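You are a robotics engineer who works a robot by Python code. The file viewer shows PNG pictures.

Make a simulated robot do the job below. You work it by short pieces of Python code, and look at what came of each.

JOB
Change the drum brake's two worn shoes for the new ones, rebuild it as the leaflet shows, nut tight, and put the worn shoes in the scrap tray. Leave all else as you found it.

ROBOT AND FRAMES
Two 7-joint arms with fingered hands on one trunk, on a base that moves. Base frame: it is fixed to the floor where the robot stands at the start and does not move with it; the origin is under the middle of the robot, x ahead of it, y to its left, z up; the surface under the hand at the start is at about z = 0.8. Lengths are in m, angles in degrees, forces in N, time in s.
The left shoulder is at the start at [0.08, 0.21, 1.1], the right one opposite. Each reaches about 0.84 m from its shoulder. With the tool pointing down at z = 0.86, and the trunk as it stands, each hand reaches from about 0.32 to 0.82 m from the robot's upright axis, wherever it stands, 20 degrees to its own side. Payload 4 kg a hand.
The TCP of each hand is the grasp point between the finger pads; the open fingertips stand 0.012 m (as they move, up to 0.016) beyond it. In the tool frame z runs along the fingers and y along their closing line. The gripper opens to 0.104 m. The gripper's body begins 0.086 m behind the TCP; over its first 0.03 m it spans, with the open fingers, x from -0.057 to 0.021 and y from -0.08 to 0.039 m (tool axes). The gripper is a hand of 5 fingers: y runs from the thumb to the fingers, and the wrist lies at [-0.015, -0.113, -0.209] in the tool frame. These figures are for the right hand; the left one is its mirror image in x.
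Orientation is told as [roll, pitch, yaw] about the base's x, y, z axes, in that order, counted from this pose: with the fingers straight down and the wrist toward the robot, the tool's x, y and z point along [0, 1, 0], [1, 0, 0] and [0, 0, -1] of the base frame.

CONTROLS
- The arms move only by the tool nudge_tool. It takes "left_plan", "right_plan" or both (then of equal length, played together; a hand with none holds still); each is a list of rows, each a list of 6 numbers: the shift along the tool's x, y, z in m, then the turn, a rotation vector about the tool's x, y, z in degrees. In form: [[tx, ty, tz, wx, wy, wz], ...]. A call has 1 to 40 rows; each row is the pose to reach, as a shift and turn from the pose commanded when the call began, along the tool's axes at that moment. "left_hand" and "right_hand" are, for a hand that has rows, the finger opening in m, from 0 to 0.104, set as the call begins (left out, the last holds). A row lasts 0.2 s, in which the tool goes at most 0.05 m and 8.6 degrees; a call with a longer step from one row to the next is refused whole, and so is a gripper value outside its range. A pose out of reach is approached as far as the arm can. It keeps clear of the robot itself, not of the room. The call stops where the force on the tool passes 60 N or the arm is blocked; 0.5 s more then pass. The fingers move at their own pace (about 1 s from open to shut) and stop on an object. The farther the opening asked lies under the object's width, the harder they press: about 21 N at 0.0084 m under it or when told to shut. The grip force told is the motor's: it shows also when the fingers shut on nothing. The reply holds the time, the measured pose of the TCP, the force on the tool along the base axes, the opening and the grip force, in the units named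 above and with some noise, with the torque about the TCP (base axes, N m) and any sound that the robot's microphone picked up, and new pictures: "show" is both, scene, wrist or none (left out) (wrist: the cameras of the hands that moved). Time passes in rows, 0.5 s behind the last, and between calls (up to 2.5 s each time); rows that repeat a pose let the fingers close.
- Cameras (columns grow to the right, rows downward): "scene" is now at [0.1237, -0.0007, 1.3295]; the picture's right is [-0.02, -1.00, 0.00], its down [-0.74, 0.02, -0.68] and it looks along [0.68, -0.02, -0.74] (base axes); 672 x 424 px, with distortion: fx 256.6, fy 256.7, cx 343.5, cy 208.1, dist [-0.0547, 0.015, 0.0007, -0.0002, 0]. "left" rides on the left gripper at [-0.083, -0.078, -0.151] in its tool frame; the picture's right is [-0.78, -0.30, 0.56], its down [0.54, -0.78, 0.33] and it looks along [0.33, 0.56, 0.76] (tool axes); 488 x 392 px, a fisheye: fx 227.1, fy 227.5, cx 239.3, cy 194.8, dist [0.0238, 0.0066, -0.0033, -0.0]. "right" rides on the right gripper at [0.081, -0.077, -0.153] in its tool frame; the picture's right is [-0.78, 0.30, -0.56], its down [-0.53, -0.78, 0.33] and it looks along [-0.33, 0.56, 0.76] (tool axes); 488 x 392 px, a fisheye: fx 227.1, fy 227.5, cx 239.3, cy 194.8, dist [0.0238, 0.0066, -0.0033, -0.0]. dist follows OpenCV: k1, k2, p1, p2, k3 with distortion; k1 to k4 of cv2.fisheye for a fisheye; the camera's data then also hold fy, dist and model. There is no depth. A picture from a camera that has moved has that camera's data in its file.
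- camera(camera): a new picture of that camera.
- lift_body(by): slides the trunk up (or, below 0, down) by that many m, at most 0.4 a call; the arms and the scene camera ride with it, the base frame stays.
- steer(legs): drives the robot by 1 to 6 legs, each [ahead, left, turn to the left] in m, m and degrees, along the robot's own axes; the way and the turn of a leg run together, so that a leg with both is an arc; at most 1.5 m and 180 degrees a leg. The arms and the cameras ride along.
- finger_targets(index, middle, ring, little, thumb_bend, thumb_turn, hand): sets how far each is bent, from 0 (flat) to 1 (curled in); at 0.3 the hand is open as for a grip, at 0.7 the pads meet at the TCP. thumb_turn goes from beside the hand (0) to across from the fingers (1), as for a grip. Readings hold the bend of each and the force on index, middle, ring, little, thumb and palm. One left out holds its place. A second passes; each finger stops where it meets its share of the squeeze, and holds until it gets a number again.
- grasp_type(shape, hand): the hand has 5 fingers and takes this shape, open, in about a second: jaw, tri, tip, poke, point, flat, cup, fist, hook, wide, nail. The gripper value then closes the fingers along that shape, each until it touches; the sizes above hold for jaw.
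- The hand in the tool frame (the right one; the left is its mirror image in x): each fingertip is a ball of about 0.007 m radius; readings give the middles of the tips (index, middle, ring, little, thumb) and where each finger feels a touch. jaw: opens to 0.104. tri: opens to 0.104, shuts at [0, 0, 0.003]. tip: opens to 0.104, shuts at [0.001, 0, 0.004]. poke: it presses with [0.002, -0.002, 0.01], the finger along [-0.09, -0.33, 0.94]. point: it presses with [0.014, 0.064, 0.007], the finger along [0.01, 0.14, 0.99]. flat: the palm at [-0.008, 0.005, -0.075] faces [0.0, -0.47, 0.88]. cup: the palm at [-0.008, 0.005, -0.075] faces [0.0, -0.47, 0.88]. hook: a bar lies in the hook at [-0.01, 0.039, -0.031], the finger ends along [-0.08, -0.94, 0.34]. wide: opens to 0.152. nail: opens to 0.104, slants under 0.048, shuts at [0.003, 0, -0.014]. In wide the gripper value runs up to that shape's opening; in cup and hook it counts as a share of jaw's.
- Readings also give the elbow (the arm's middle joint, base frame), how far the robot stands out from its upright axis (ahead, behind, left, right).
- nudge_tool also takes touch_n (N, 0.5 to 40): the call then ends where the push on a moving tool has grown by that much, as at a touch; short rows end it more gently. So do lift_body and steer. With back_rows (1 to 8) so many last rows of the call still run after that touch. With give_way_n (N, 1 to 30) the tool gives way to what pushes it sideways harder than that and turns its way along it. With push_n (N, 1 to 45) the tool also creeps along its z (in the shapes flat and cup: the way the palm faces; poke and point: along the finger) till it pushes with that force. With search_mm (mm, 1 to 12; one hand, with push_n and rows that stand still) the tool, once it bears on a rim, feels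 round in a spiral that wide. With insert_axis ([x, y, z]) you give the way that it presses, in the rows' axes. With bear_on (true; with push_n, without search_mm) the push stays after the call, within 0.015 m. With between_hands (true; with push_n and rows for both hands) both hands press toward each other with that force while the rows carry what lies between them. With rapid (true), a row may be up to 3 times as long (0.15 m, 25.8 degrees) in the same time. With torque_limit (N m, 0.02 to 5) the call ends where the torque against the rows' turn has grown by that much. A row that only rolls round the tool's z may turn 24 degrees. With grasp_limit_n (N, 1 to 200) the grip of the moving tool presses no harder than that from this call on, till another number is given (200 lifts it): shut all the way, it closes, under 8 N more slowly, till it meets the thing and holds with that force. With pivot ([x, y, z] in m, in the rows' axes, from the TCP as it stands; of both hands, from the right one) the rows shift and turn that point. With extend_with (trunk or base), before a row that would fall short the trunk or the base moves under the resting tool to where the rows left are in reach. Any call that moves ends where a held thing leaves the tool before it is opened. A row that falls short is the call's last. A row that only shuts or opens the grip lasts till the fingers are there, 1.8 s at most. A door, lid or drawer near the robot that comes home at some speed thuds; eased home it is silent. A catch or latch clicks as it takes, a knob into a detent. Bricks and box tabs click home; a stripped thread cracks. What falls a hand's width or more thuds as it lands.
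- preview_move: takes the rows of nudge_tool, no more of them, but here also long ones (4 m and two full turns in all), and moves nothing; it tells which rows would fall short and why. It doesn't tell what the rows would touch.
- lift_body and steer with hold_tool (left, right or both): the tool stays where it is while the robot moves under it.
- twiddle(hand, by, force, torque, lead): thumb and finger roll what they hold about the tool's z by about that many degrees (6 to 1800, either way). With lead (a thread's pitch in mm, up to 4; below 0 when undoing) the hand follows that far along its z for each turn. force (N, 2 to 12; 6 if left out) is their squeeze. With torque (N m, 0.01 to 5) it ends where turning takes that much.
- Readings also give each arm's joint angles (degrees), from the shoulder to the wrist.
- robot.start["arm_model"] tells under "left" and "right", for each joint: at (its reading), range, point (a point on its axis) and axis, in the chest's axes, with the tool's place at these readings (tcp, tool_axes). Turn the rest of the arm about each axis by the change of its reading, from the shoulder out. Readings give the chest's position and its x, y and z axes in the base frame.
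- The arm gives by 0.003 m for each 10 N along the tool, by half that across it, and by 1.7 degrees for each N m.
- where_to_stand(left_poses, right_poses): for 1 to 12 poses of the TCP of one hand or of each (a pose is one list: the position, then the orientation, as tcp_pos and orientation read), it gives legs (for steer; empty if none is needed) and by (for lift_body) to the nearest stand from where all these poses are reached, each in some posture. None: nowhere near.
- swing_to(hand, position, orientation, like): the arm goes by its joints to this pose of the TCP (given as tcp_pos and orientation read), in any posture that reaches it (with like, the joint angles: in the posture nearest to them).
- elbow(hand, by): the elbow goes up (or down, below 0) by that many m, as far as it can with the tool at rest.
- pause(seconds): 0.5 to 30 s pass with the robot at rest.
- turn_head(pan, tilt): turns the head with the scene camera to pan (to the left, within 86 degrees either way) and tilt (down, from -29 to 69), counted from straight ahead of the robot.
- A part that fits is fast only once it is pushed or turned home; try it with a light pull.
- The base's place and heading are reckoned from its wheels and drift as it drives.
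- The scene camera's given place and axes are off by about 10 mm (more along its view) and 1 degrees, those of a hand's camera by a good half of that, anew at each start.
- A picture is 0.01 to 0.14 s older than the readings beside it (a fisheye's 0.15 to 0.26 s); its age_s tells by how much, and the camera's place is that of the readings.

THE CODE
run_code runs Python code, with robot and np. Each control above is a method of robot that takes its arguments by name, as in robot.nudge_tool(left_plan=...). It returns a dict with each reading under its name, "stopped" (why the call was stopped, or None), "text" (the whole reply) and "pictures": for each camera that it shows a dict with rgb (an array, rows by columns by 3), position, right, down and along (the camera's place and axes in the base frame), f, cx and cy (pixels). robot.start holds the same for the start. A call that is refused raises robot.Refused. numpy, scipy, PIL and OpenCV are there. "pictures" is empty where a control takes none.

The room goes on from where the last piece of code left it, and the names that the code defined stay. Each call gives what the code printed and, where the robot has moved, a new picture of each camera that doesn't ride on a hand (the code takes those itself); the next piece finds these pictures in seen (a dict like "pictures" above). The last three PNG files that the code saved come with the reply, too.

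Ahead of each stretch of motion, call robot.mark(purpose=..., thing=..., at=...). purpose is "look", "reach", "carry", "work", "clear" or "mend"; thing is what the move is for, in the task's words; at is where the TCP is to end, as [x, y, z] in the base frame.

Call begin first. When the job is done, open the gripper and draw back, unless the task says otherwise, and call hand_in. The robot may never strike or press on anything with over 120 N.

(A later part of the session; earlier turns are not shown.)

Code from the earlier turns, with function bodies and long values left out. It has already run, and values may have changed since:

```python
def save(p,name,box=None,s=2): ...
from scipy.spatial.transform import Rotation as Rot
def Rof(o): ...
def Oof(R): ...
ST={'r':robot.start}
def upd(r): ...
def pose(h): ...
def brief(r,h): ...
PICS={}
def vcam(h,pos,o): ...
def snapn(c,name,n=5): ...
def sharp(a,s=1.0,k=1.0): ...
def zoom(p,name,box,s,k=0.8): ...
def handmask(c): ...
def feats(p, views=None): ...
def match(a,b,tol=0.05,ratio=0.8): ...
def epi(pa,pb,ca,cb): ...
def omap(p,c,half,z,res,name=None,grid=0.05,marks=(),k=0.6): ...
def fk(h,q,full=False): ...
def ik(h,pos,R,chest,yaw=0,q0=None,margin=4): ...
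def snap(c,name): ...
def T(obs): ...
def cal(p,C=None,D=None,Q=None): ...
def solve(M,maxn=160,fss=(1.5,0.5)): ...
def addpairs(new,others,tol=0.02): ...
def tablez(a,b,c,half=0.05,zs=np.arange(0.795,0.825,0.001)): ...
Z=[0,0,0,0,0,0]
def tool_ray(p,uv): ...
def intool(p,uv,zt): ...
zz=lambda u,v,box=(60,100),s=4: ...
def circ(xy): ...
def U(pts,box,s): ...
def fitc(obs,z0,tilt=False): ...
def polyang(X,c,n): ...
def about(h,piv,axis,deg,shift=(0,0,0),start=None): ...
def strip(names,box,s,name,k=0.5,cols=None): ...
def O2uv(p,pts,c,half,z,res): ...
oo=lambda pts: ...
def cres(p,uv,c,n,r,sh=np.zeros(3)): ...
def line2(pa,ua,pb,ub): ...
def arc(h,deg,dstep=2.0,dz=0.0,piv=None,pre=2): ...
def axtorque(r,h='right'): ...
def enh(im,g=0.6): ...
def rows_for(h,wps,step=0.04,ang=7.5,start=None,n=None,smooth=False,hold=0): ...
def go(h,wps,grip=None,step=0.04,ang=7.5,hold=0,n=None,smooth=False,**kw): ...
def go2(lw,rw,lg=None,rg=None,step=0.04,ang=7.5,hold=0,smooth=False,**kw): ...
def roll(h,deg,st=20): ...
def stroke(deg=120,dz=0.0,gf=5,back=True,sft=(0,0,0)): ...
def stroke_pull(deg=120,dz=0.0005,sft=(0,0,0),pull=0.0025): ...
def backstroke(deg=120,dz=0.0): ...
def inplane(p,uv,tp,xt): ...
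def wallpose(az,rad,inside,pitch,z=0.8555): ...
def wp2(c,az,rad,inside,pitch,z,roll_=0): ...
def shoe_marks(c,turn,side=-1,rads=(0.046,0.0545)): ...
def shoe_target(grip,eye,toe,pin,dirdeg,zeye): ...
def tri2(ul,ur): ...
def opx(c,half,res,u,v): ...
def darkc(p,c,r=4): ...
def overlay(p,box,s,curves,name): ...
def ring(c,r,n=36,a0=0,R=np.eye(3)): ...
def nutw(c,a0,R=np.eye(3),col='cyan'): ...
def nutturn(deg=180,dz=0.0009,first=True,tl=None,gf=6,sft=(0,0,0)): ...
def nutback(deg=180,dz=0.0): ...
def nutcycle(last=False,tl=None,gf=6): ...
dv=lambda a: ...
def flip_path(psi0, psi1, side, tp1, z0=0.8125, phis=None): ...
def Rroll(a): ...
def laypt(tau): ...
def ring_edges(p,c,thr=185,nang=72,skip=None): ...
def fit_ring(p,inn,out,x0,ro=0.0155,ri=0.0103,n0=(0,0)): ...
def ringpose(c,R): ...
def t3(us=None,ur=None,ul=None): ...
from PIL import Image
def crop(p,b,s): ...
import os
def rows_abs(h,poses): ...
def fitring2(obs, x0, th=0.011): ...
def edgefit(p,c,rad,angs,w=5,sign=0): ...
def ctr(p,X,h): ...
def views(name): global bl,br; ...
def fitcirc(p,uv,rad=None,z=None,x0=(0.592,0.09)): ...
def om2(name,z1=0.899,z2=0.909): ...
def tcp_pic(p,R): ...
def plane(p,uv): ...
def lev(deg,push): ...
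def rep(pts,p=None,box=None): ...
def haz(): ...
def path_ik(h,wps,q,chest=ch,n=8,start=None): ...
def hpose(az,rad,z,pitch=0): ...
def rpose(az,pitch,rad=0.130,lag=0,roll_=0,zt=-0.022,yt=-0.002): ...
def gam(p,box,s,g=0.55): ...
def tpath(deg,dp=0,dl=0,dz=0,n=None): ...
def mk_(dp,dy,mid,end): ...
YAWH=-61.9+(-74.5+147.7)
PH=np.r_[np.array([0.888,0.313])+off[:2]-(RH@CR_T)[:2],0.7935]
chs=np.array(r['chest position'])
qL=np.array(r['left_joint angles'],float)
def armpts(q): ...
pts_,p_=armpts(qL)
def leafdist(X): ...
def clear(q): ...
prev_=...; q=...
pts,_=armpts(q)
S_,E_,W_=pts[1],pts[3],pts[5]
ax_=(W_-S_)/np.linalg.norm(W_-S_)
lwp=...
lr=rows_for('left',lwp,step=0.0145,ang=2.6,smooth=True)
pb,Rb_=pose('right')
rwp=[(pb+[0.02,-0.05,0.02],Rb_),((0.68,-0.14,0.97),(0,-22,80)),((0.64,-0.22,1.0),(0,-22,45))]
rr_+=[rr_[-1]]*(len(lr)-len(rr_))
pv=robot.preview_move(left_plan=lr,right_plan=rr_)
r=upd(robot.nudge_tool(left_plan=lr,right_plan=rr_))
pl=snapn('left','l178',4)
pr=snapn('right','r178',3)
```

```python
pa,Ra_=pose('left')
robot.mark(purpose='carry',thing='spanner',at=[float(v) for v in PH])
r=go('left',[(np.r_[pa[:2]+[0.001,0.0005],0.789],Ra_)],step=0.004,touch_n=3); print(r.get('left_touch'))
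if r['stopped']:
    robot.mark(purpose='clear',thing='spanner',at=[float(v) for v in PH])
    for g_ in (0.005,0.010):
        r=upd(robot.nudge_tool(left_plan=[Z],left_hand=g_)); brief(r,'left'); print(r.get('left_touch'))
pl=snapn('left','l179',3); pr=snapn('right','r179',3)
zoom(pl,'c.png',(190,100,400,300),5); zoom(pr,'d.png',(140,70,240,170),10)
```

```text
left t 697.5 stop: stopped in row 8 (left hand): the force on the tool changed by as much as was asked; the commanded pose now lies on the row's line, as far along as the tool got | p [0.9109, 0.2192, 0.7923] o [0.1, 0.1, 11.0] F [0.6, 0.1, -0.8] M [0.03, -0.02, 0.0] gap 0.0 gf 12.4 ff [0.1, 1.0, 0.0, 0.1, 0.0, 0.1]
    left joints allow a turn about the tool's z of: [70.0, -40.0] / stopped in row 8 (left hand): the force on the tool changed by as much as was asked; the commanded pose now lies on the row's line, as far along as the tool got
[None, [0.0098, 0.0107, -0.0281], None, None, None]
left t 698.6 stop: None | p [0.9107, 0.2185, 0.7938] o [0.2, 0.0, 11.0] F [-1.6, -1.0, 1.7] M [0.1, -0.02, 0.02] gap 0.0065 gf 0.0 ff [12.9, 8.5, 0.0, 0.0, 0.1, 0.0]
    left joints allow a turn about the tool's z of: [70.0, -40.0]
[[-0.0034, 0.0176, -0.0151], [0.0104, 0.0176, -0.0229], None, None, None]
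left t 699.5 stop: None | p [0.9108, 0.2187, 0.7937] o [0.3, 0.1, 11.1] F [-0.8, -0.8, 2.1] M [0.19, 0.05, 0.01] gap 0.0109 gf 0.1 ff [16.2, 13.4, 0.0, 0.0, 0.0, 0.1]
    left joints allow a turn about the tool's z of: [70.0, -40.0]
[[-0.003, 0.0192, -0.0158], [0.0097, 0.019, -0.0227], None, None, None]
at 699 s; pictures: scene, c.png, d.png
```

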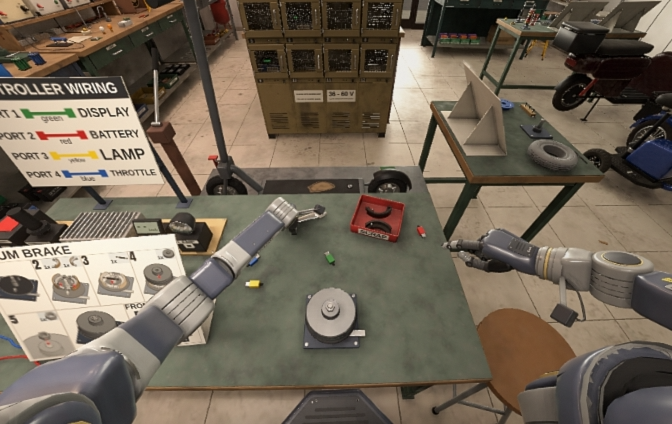

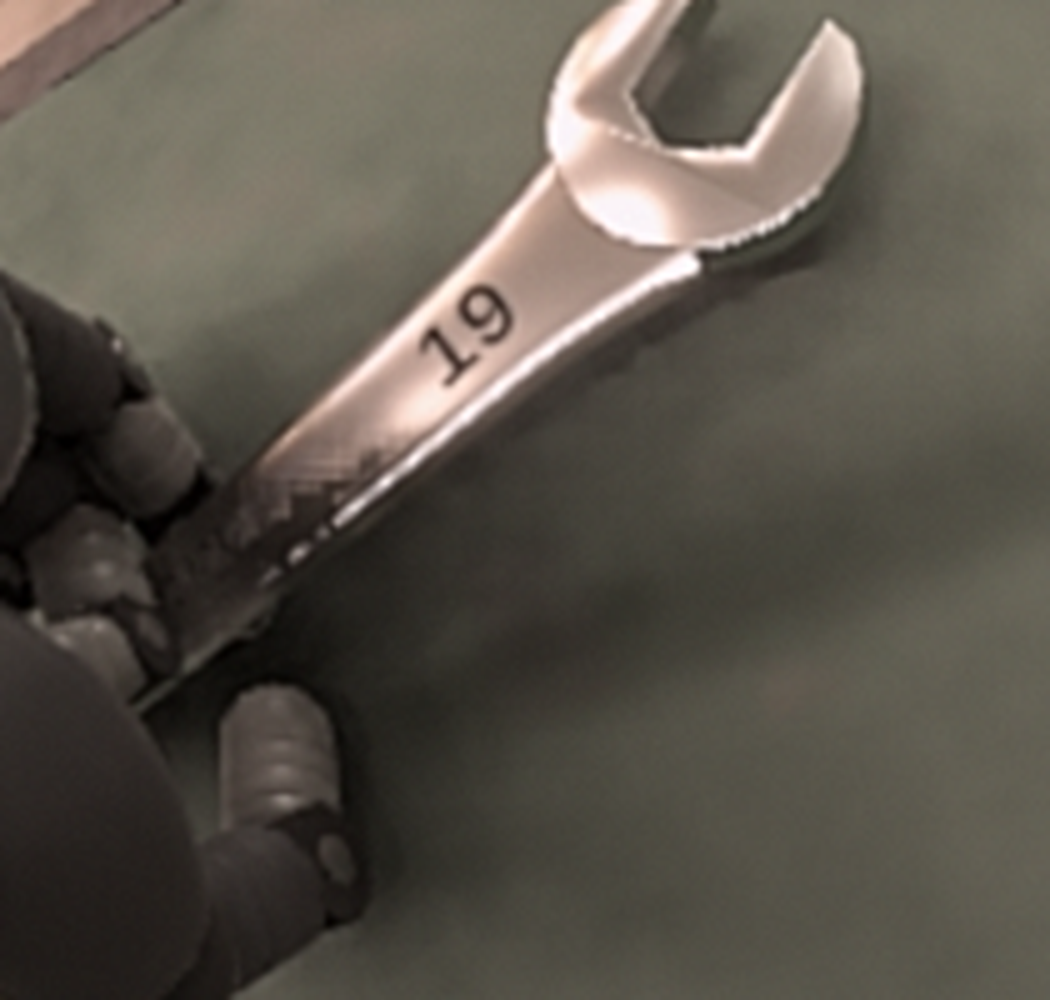

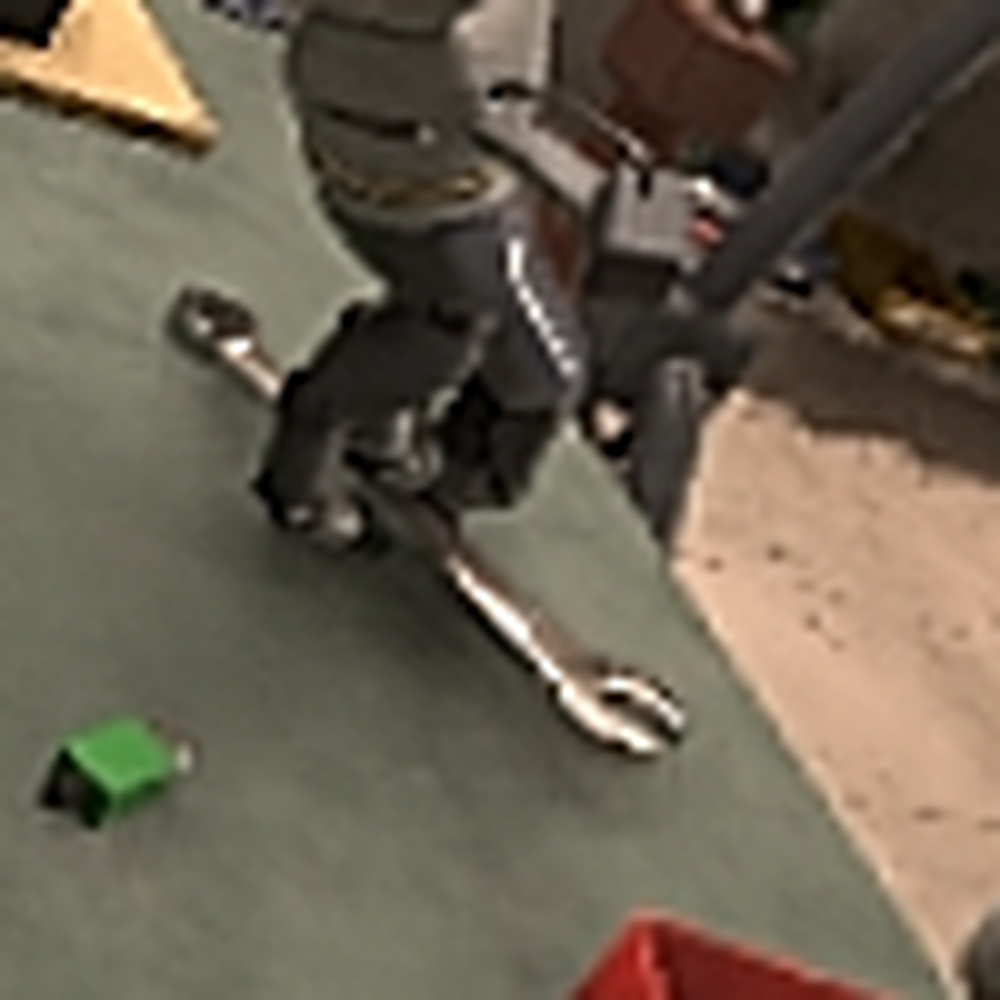

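```python
r=upd(robot.nudge_tool(left_plan=[Z]*2,left_hand=0.024)); brief(r,'left'); print(r.get('left_touch'),r['left_fingertips'])
pl=snapn('left','l180',3); pr=snapn('right','r180',3)
zoom(pl,'c.png',(190,80,400,300),5); zoom(pr,'d.png',(140,70,240,170),10)
```

```text
left t 700.6 stop: None | p [0.9107, 0.219, 0.7933] o [0.3, 0.1, 11.1] F [0.2, 0.0, 2.1] M [0.09, -0.01, -0.04] gap 0.029 gf 0.1 ff [11.1, 8.5, 0.0, 0.0, 0.0, 0.0]
    left joints allow a turn about the tool's z of: [70.0, -40.0]
[[-0.0033, 0.0203, -0.0146], [0.0094, 0.0187, -0.0224], None, None, None] [[-0.0026, 0.0233, -0.0143], [0.0089, -0.0038, -0.047], [0.0246, -0.0074, -0.0552], [0.0359, -0.0077, -0.0626], [-0.0026, -0.02, -0.0146]]
at 701 s; pictures: scene, c.png, d.png
```

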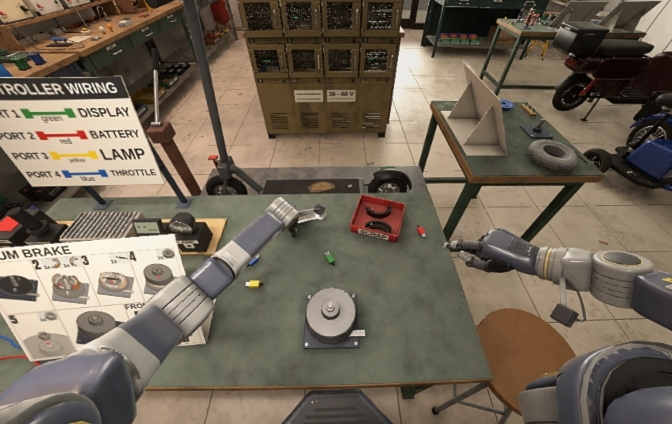

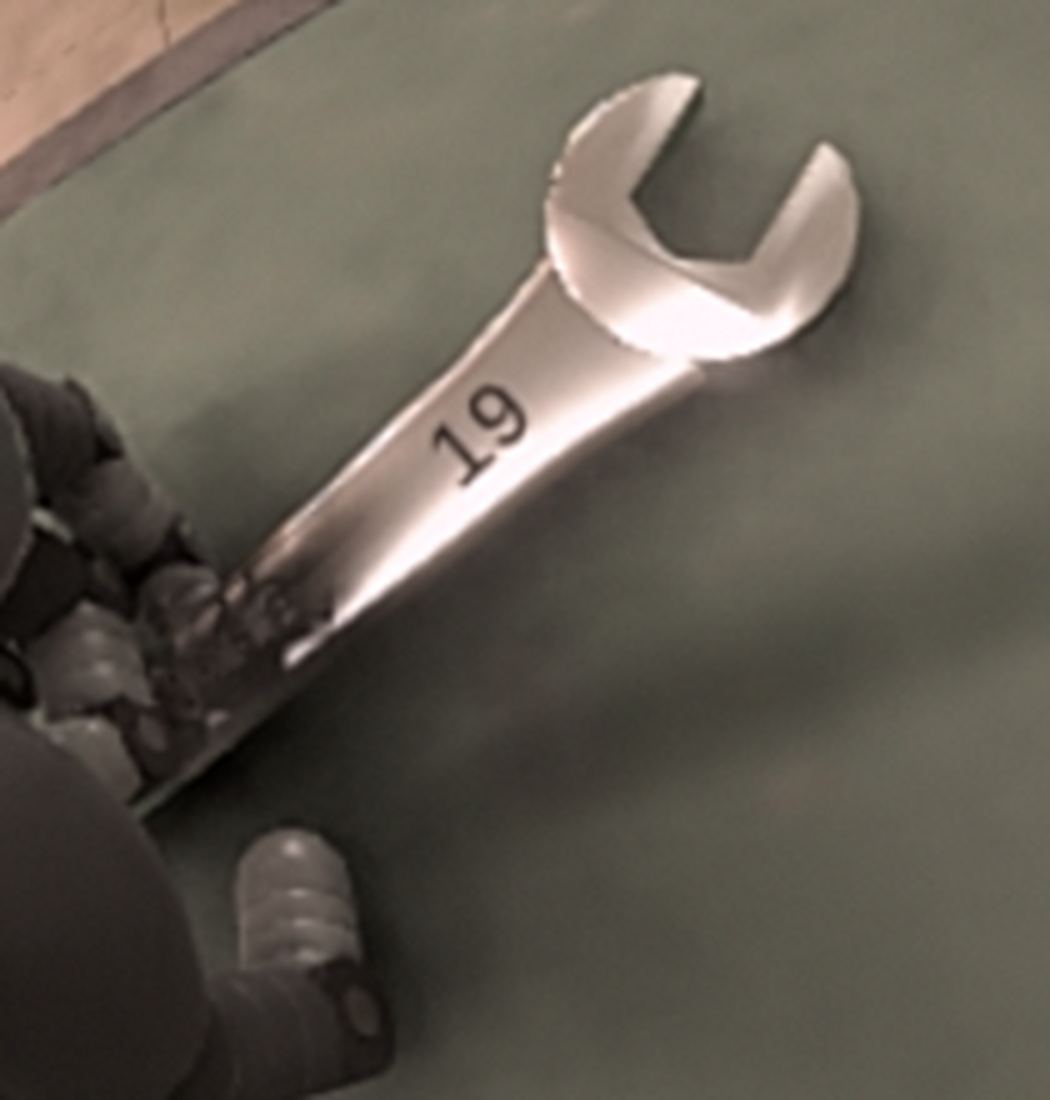

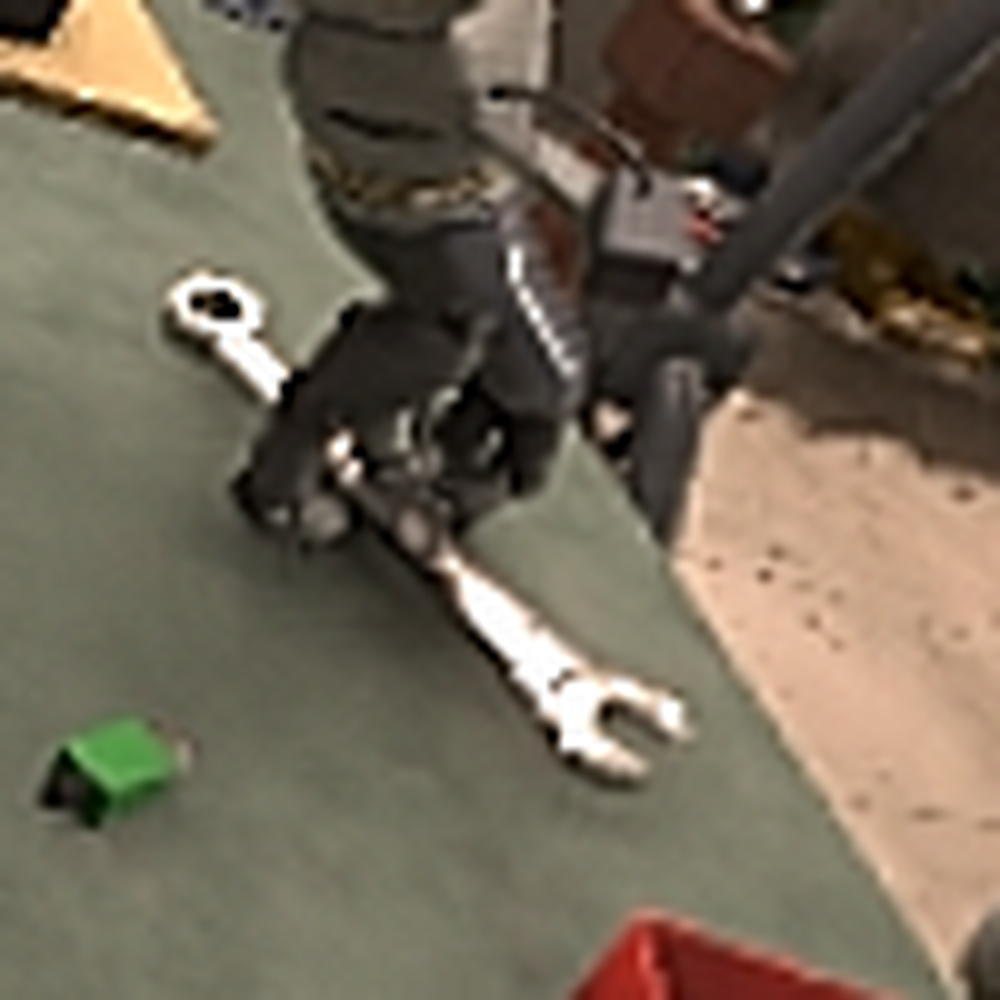

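```python
r=upd(robot.nudge_tool(left_plan=[Z]*2,left_hand=0.046)); brief(r,'left'); print(r.get('left_touch'),r['left_fingertips'])
if max(r['left_finger forces'])<1.5:
    pa,Ra_=pose('left')
    robot.mark(purpose='clear',thing='spanner',at=[float(v) for v in pa+[-0.01,0,0.06]])
    r=go('left',[(pa+[0,0,0.025],Ra_),(pa+[-0.015,0,0.07],Ra_)],step=0.012,smooth=True)
pl=snapn('left','l181',3); pr=snapn('right','r181',3)
save(pl,'c.png',None,2.5); zoom(pr,'d.png',(140,70,240,170),10)
```

```text
left t 701.7 stop: None | p [0.9118, 0.2191, 0.7946] o [0.2, 0.1, 11.1] F [1.2, -0.2, 3.1] M [0.02, 0.07, -0.01] gap 0.0471 gf 0.0 ff [0.3, 0.0, 0.0, 0.0, 2.4, 0.0]
    left joints allow a turn about the tool's z of: [70.0, -40.0]
[[-0.0037, 0.0274, -0.0059], None, None, None, [0.0033, -0.0263, -0.0059]] [[-0.0011, 0.0299, -0.0126], [0.0087, -0.0029, -0.0463], [0.0246, -0.0074, -0.0552], [0.0359, -0.0077, -0.0626], [-0.0001, -0.032, -0.0141]]
at 702 s; pictures: scene, c.png, d.png
```

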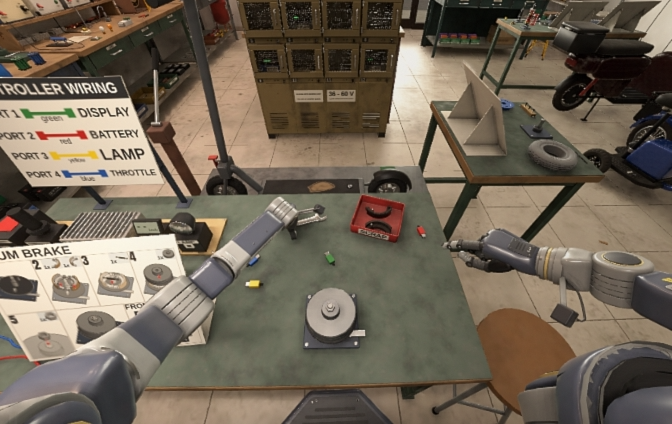

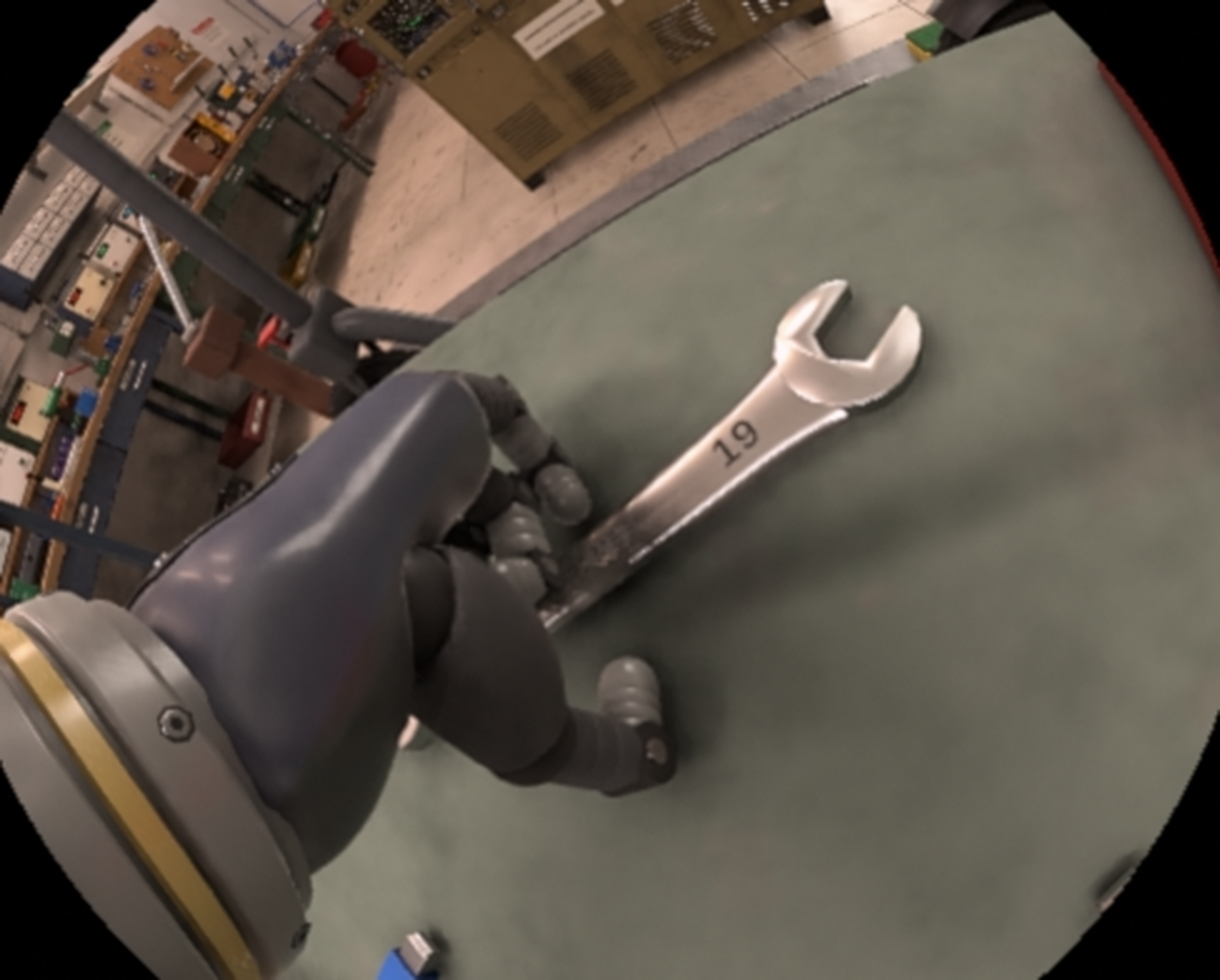

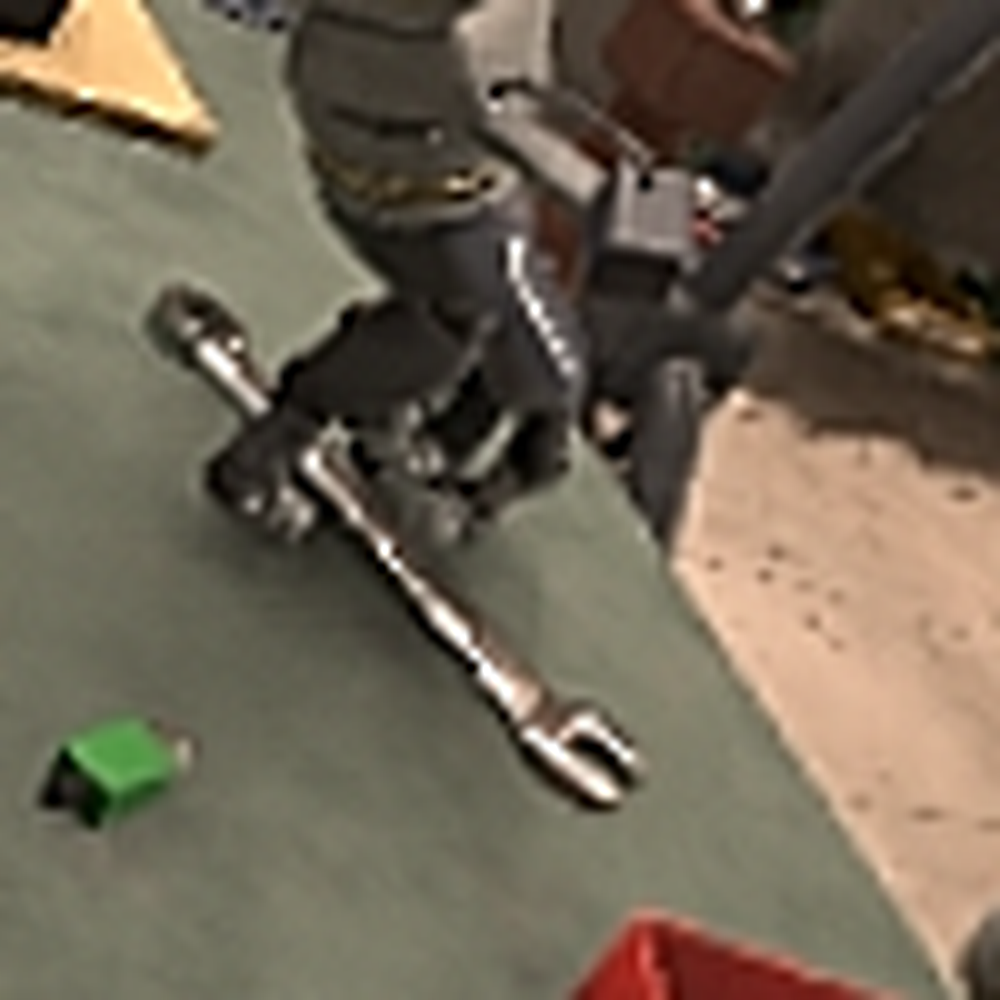

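```python
pa,Ra_=pose('left')
wps=[(pa+[0,0,0.03],Ra_),(pa+[-0.04,0.005,0.11],(0,-5,8)),((0.75,0.25,1.0),(0,-15,0))]
rows=rows_for('left',wps,step=0.03,ang=5,smooth=True)
pv=robot.preview_move(left_plan=rows); print(pv['text'][:200])
if pv['text'].startswith('every'):
    robot.mark(purpose='clear',thing='spanner',at=[0.75,0.25,1.0])
    r=upd(robot.nudge_tool(left_plan=rows,left_hand=0.08)); brief(r,'left'); print(r['left_elbow'])
    robot.mark(purpose='clear',thing='drum brake',at=[float(v) for v in pose('right')[0]])
    r=upd(robot.grasp_type(shape='jaw',hand='right')); brief(r,'right')
ps=snapn('scene','s182',6); pl=snapn('left','l182',4); pr=snapn('right','r182',5)
save(ps,'a.png',None,2.5); save(pl,'c.png',None,2.5); zoom(pr,'d.png',(25,80,135,190),10)
print([k for k in PICS][:30])
```

```text
every row is in reach
left fingertips at the last pose, as now bent (base frame): [[0.774, 0.249, 1.019], [0.734, 0.258, 1.043], [0.727, 0.275, 1.05], [0.725, 0.286, 1.056], [0.714, 0.25, 1.003]]
left t 704.7 stop: None | p [0.7479, 0.2503, 0.999] o [-0.3, -15.2, 0.3] F [0.3, 0.8, 0.1] M [0.0, 0.01, 0.0] gap 0.082 gf 0.0 ff [0.0, 0.0, 0.0, 0.0, 0.0, 0.1]
    left joints allow a turn about the tool's z of: [230.0, -60.0]
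[0.3833, 0.3938, 0.9857]
right t 705.6 stop: None | p [0.6394, -0.2205, 1.0011] o [-0.3, -22.1, 45.1] F [-0.9, -0.4, -0.3] M [-0.02, 0.0, 0.0] gap 0.0952 gf 0.1 ff [0.1, 0.0, 0.0, 0.1, 0.0, 0.0]
['scene0', 'left0', 'right0', 'leaf1', 'scene1', 'left2', 'scene3', 'left3', 'right3', 'scene4', 'left4', 'right4', 'scene5', 'left5', 'right5', 'right6', 'right7', 'right8', 'right9', 'right10', 'right11', 'scene12', 'left12', 'right12', 'right13', 'left13', 'right14', 'left14', 'right15', 'left15']
at 706 s; pictures: scene, a.png, c.png, d.png
```

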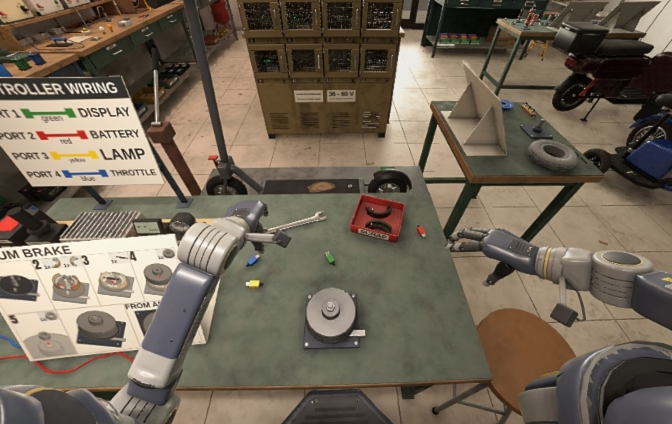

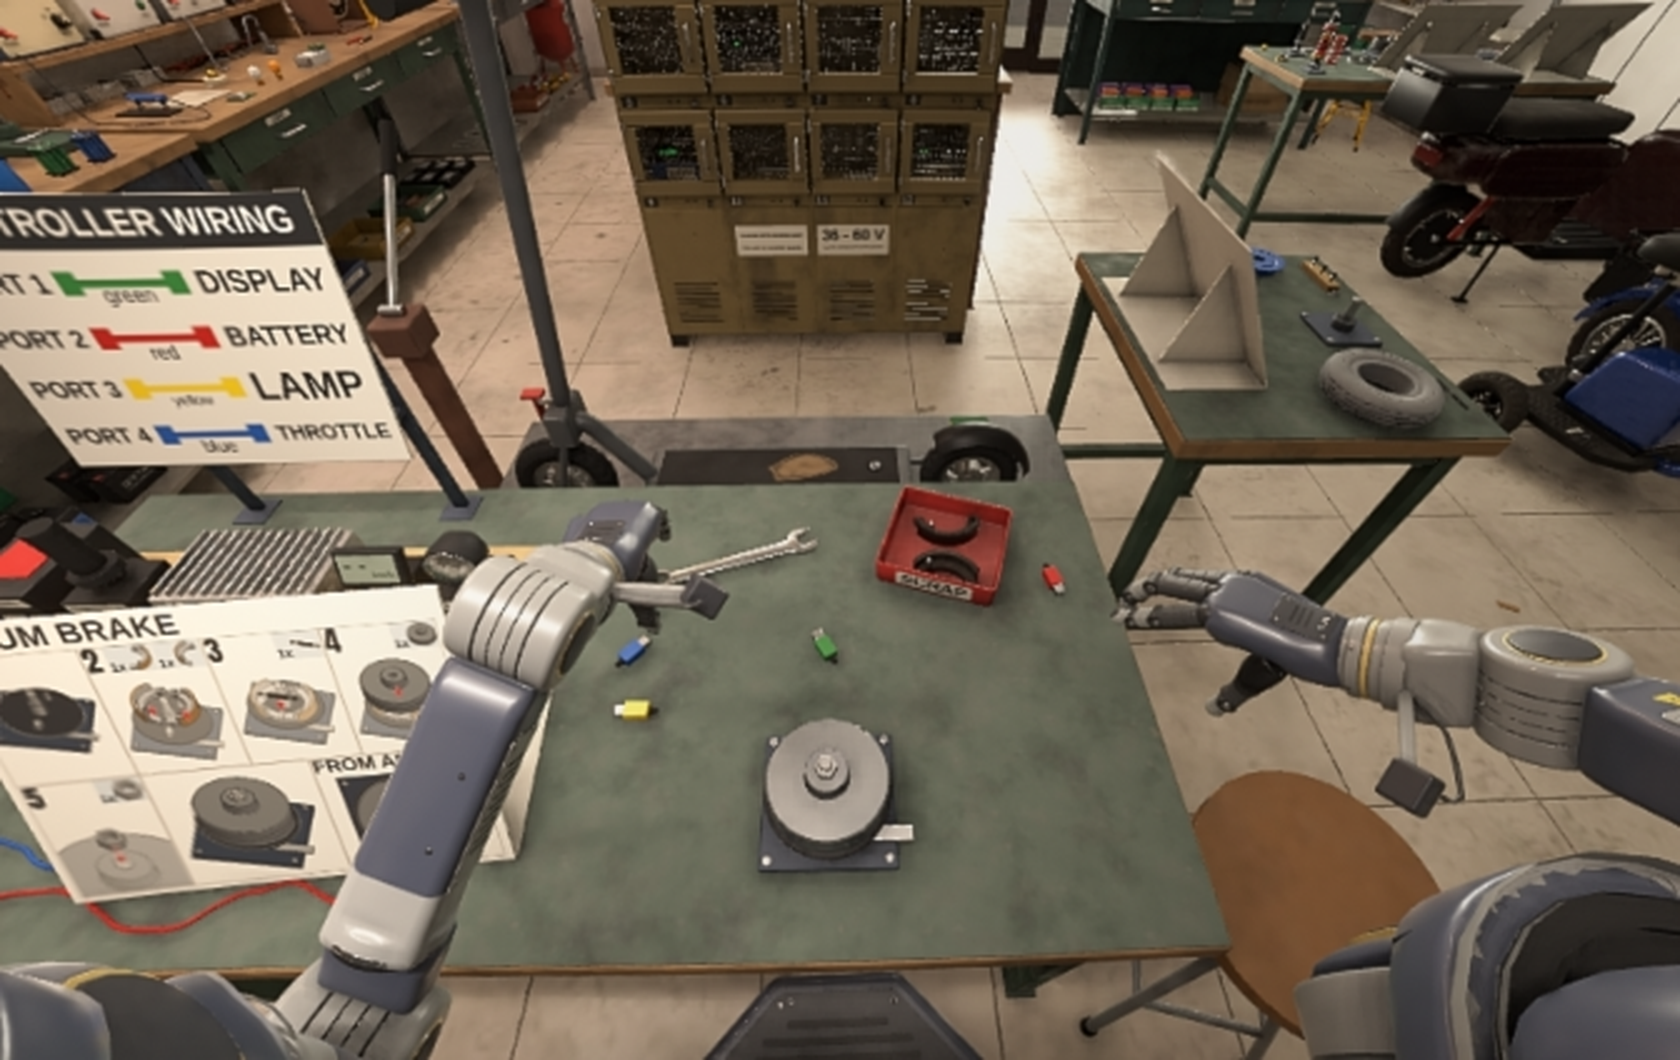

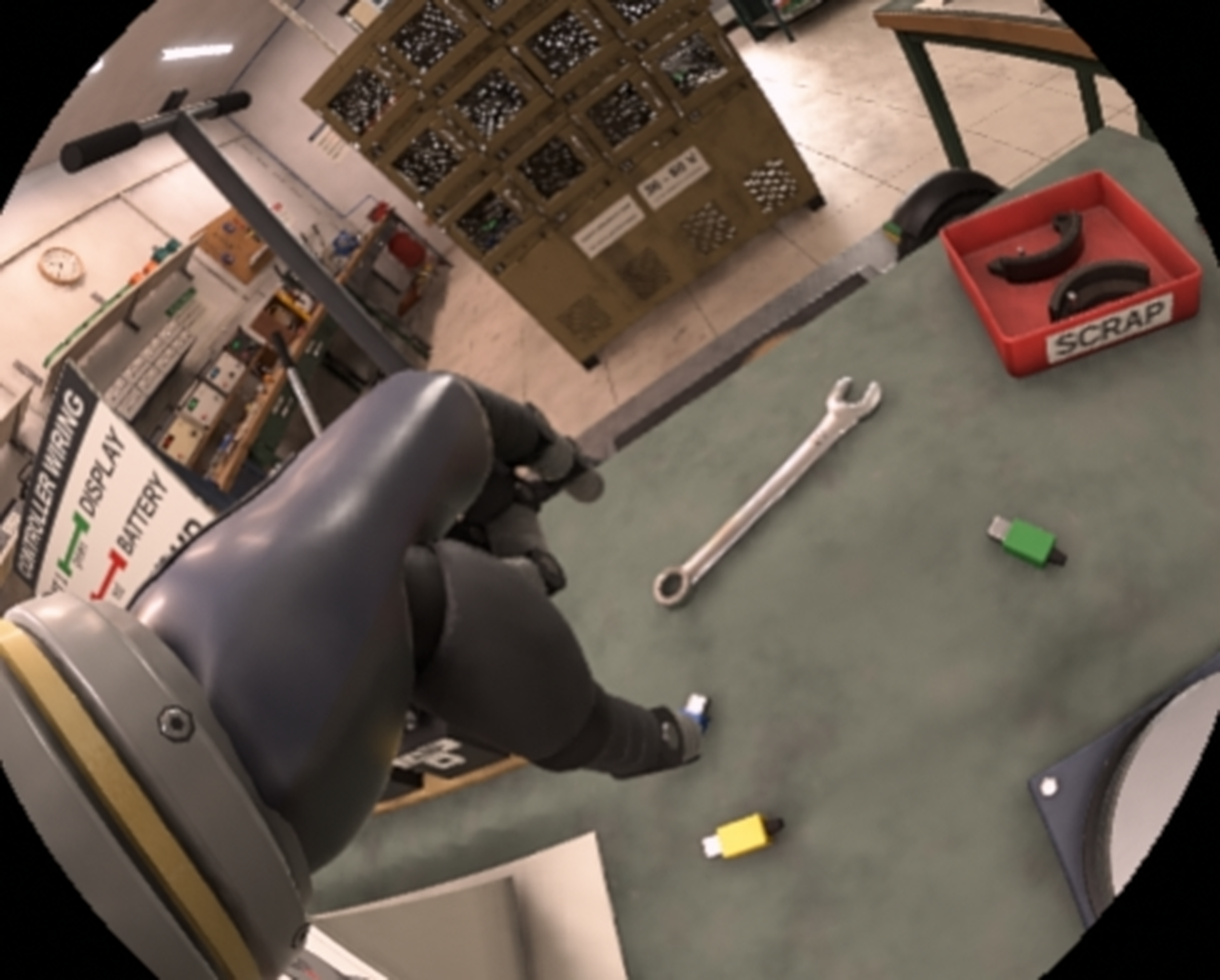

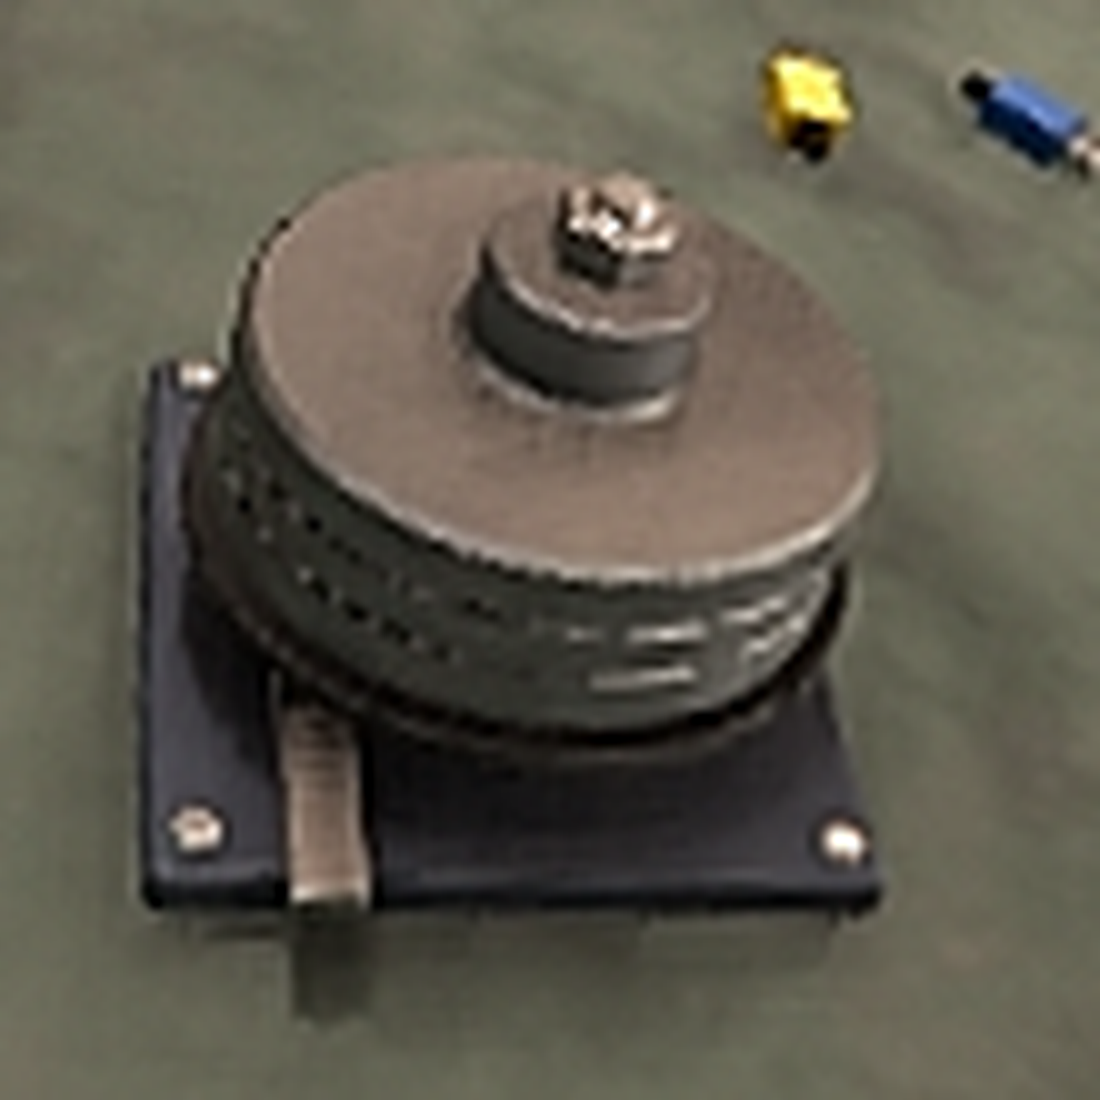

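```python
for k in ('scene0','scene1','scene3','scene4','scene5'): print(k,np.round(PICS[k]['position'],3))
print(np.round(ps['position'],3))
w=Image.new('RGB',(2100,700))
for i,P_ in enumerate((PICS['scene3'],ps,pl)):
    w.paste(omap(P_,(0.78,0.08),0.35,0.806,0.001,grid=0.05,marks=[(0.888,0.313,0.016),(0.94,0.125,0.02)]),(i*700,0))
w.save('a.png')
w=Image.new('RGB',(2100,700))
for i,P_ in enumerate((PICS['scene3'],PICS['scene5'],ps)):
    w.paste(omap(P_,(0.585,0.085),0.0875,0.87,0.00025,grid=0.02,marks=[(0.5925,0.091,0.06)]),(i*700,0))
w.save('b.png')
```

```text
scene0 [ 0.124 -0.001  1.33 ]
scene1 [0.123 0.    1.33 ]
scene3 [0.338 0.056 1.4  ]
scene4 [0.376 0.096 1.4  ]
scene5 [0.376 0.096 1.401]
[0.374 0.092 1.499]
at 706 s; pictures: none, as the robot has not moved
```

View a.png

```text
The path a.png is not an absolute path, it should start with `/`. Maybe you meant /a.png?
```

```python
w=Image.new('RGB',(2100,700))
for i,P_ in enumerate((PICS['scene4'],ps,pl)):
    w.paste(omap(P_,(0.78,0.08),0.35,0.806,0.001,grid=0.05,marks=[(0.888,0.313,0.016),(0.94,0.125,0.02)]),(i*700,0))
w.save('final_bench.png')
w=Image.new('RGB',(2100,700))
for i,P_ in enumerate((PICS['scene4'],PICS['scene5'],ps)):
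    w.paste(omap(P_,(0.585,0.085),0.0875,0.87,0.00025,grid=0.02,marks=[(0.5925,0.091,0.06)]),(i*700,0))
w.save('final_brake.png'); print(os.getcwd())
```

```text
/workdir/runs/start0
at 706 s; pictures: none, as the robot has not moved
```

View /workdir/runs/start0/final_bench.png

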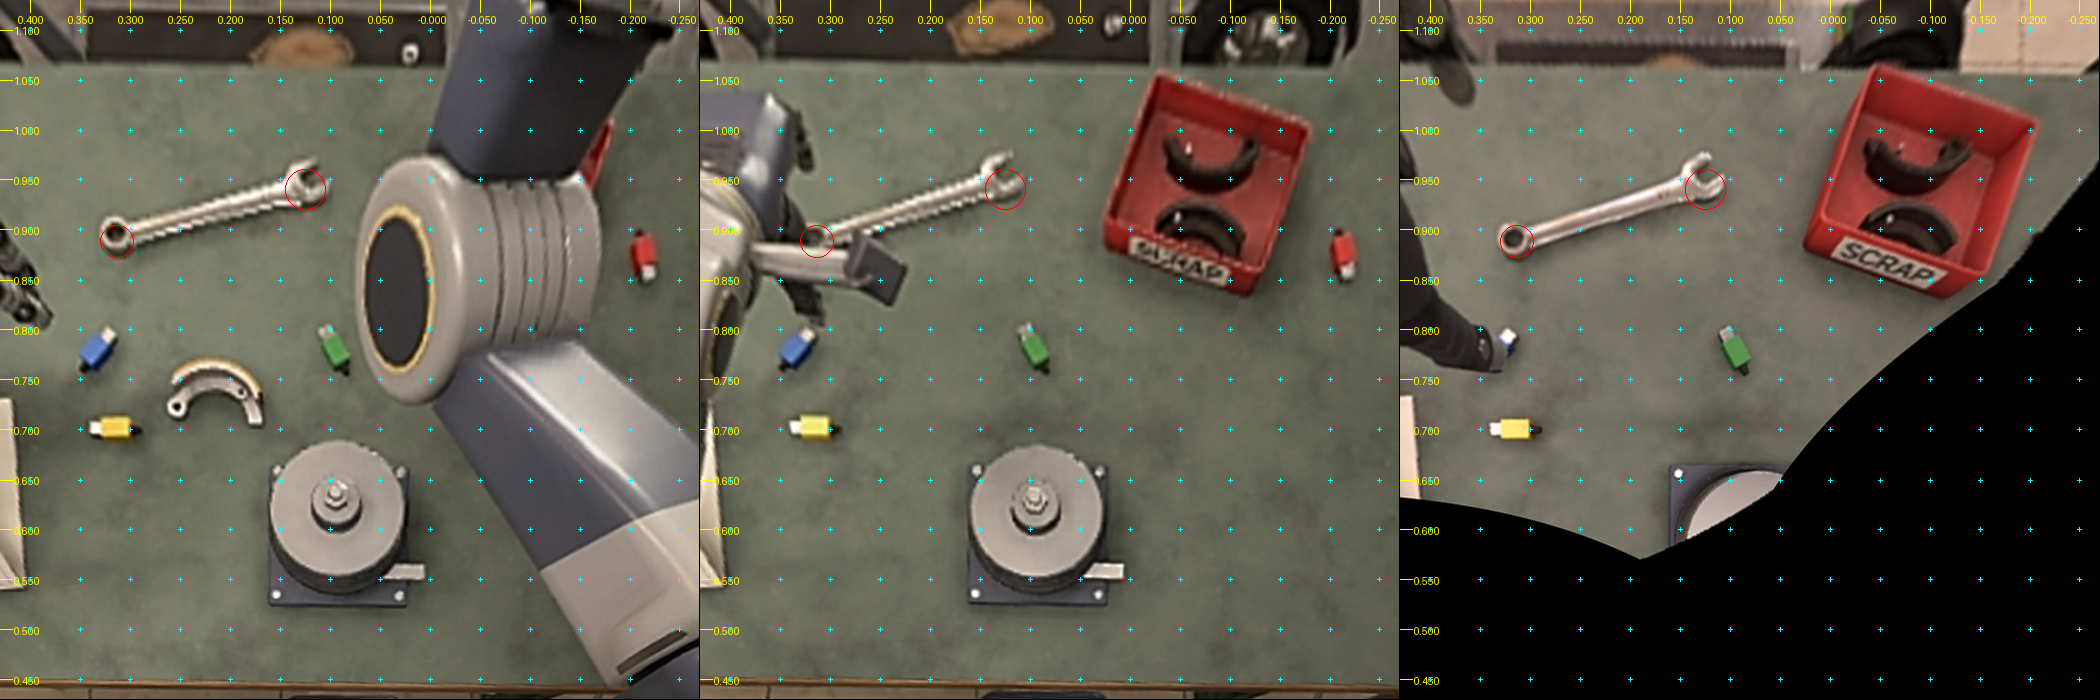

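View /workdir/runs/start0/final_brake.png

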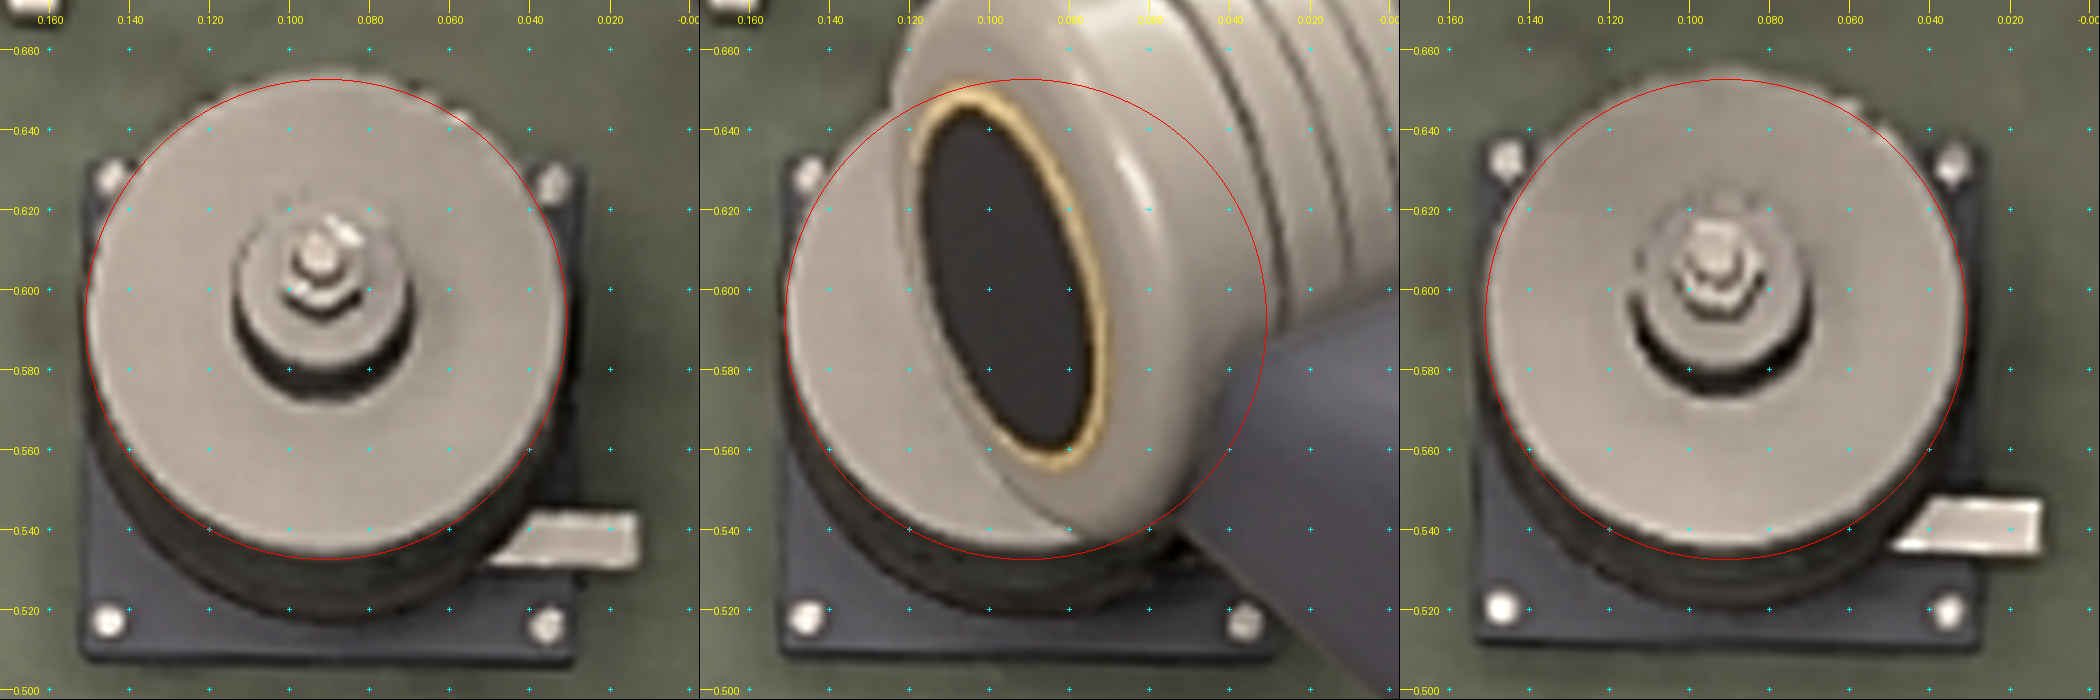

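Request:
hand_in()

```text
Handed in.
```

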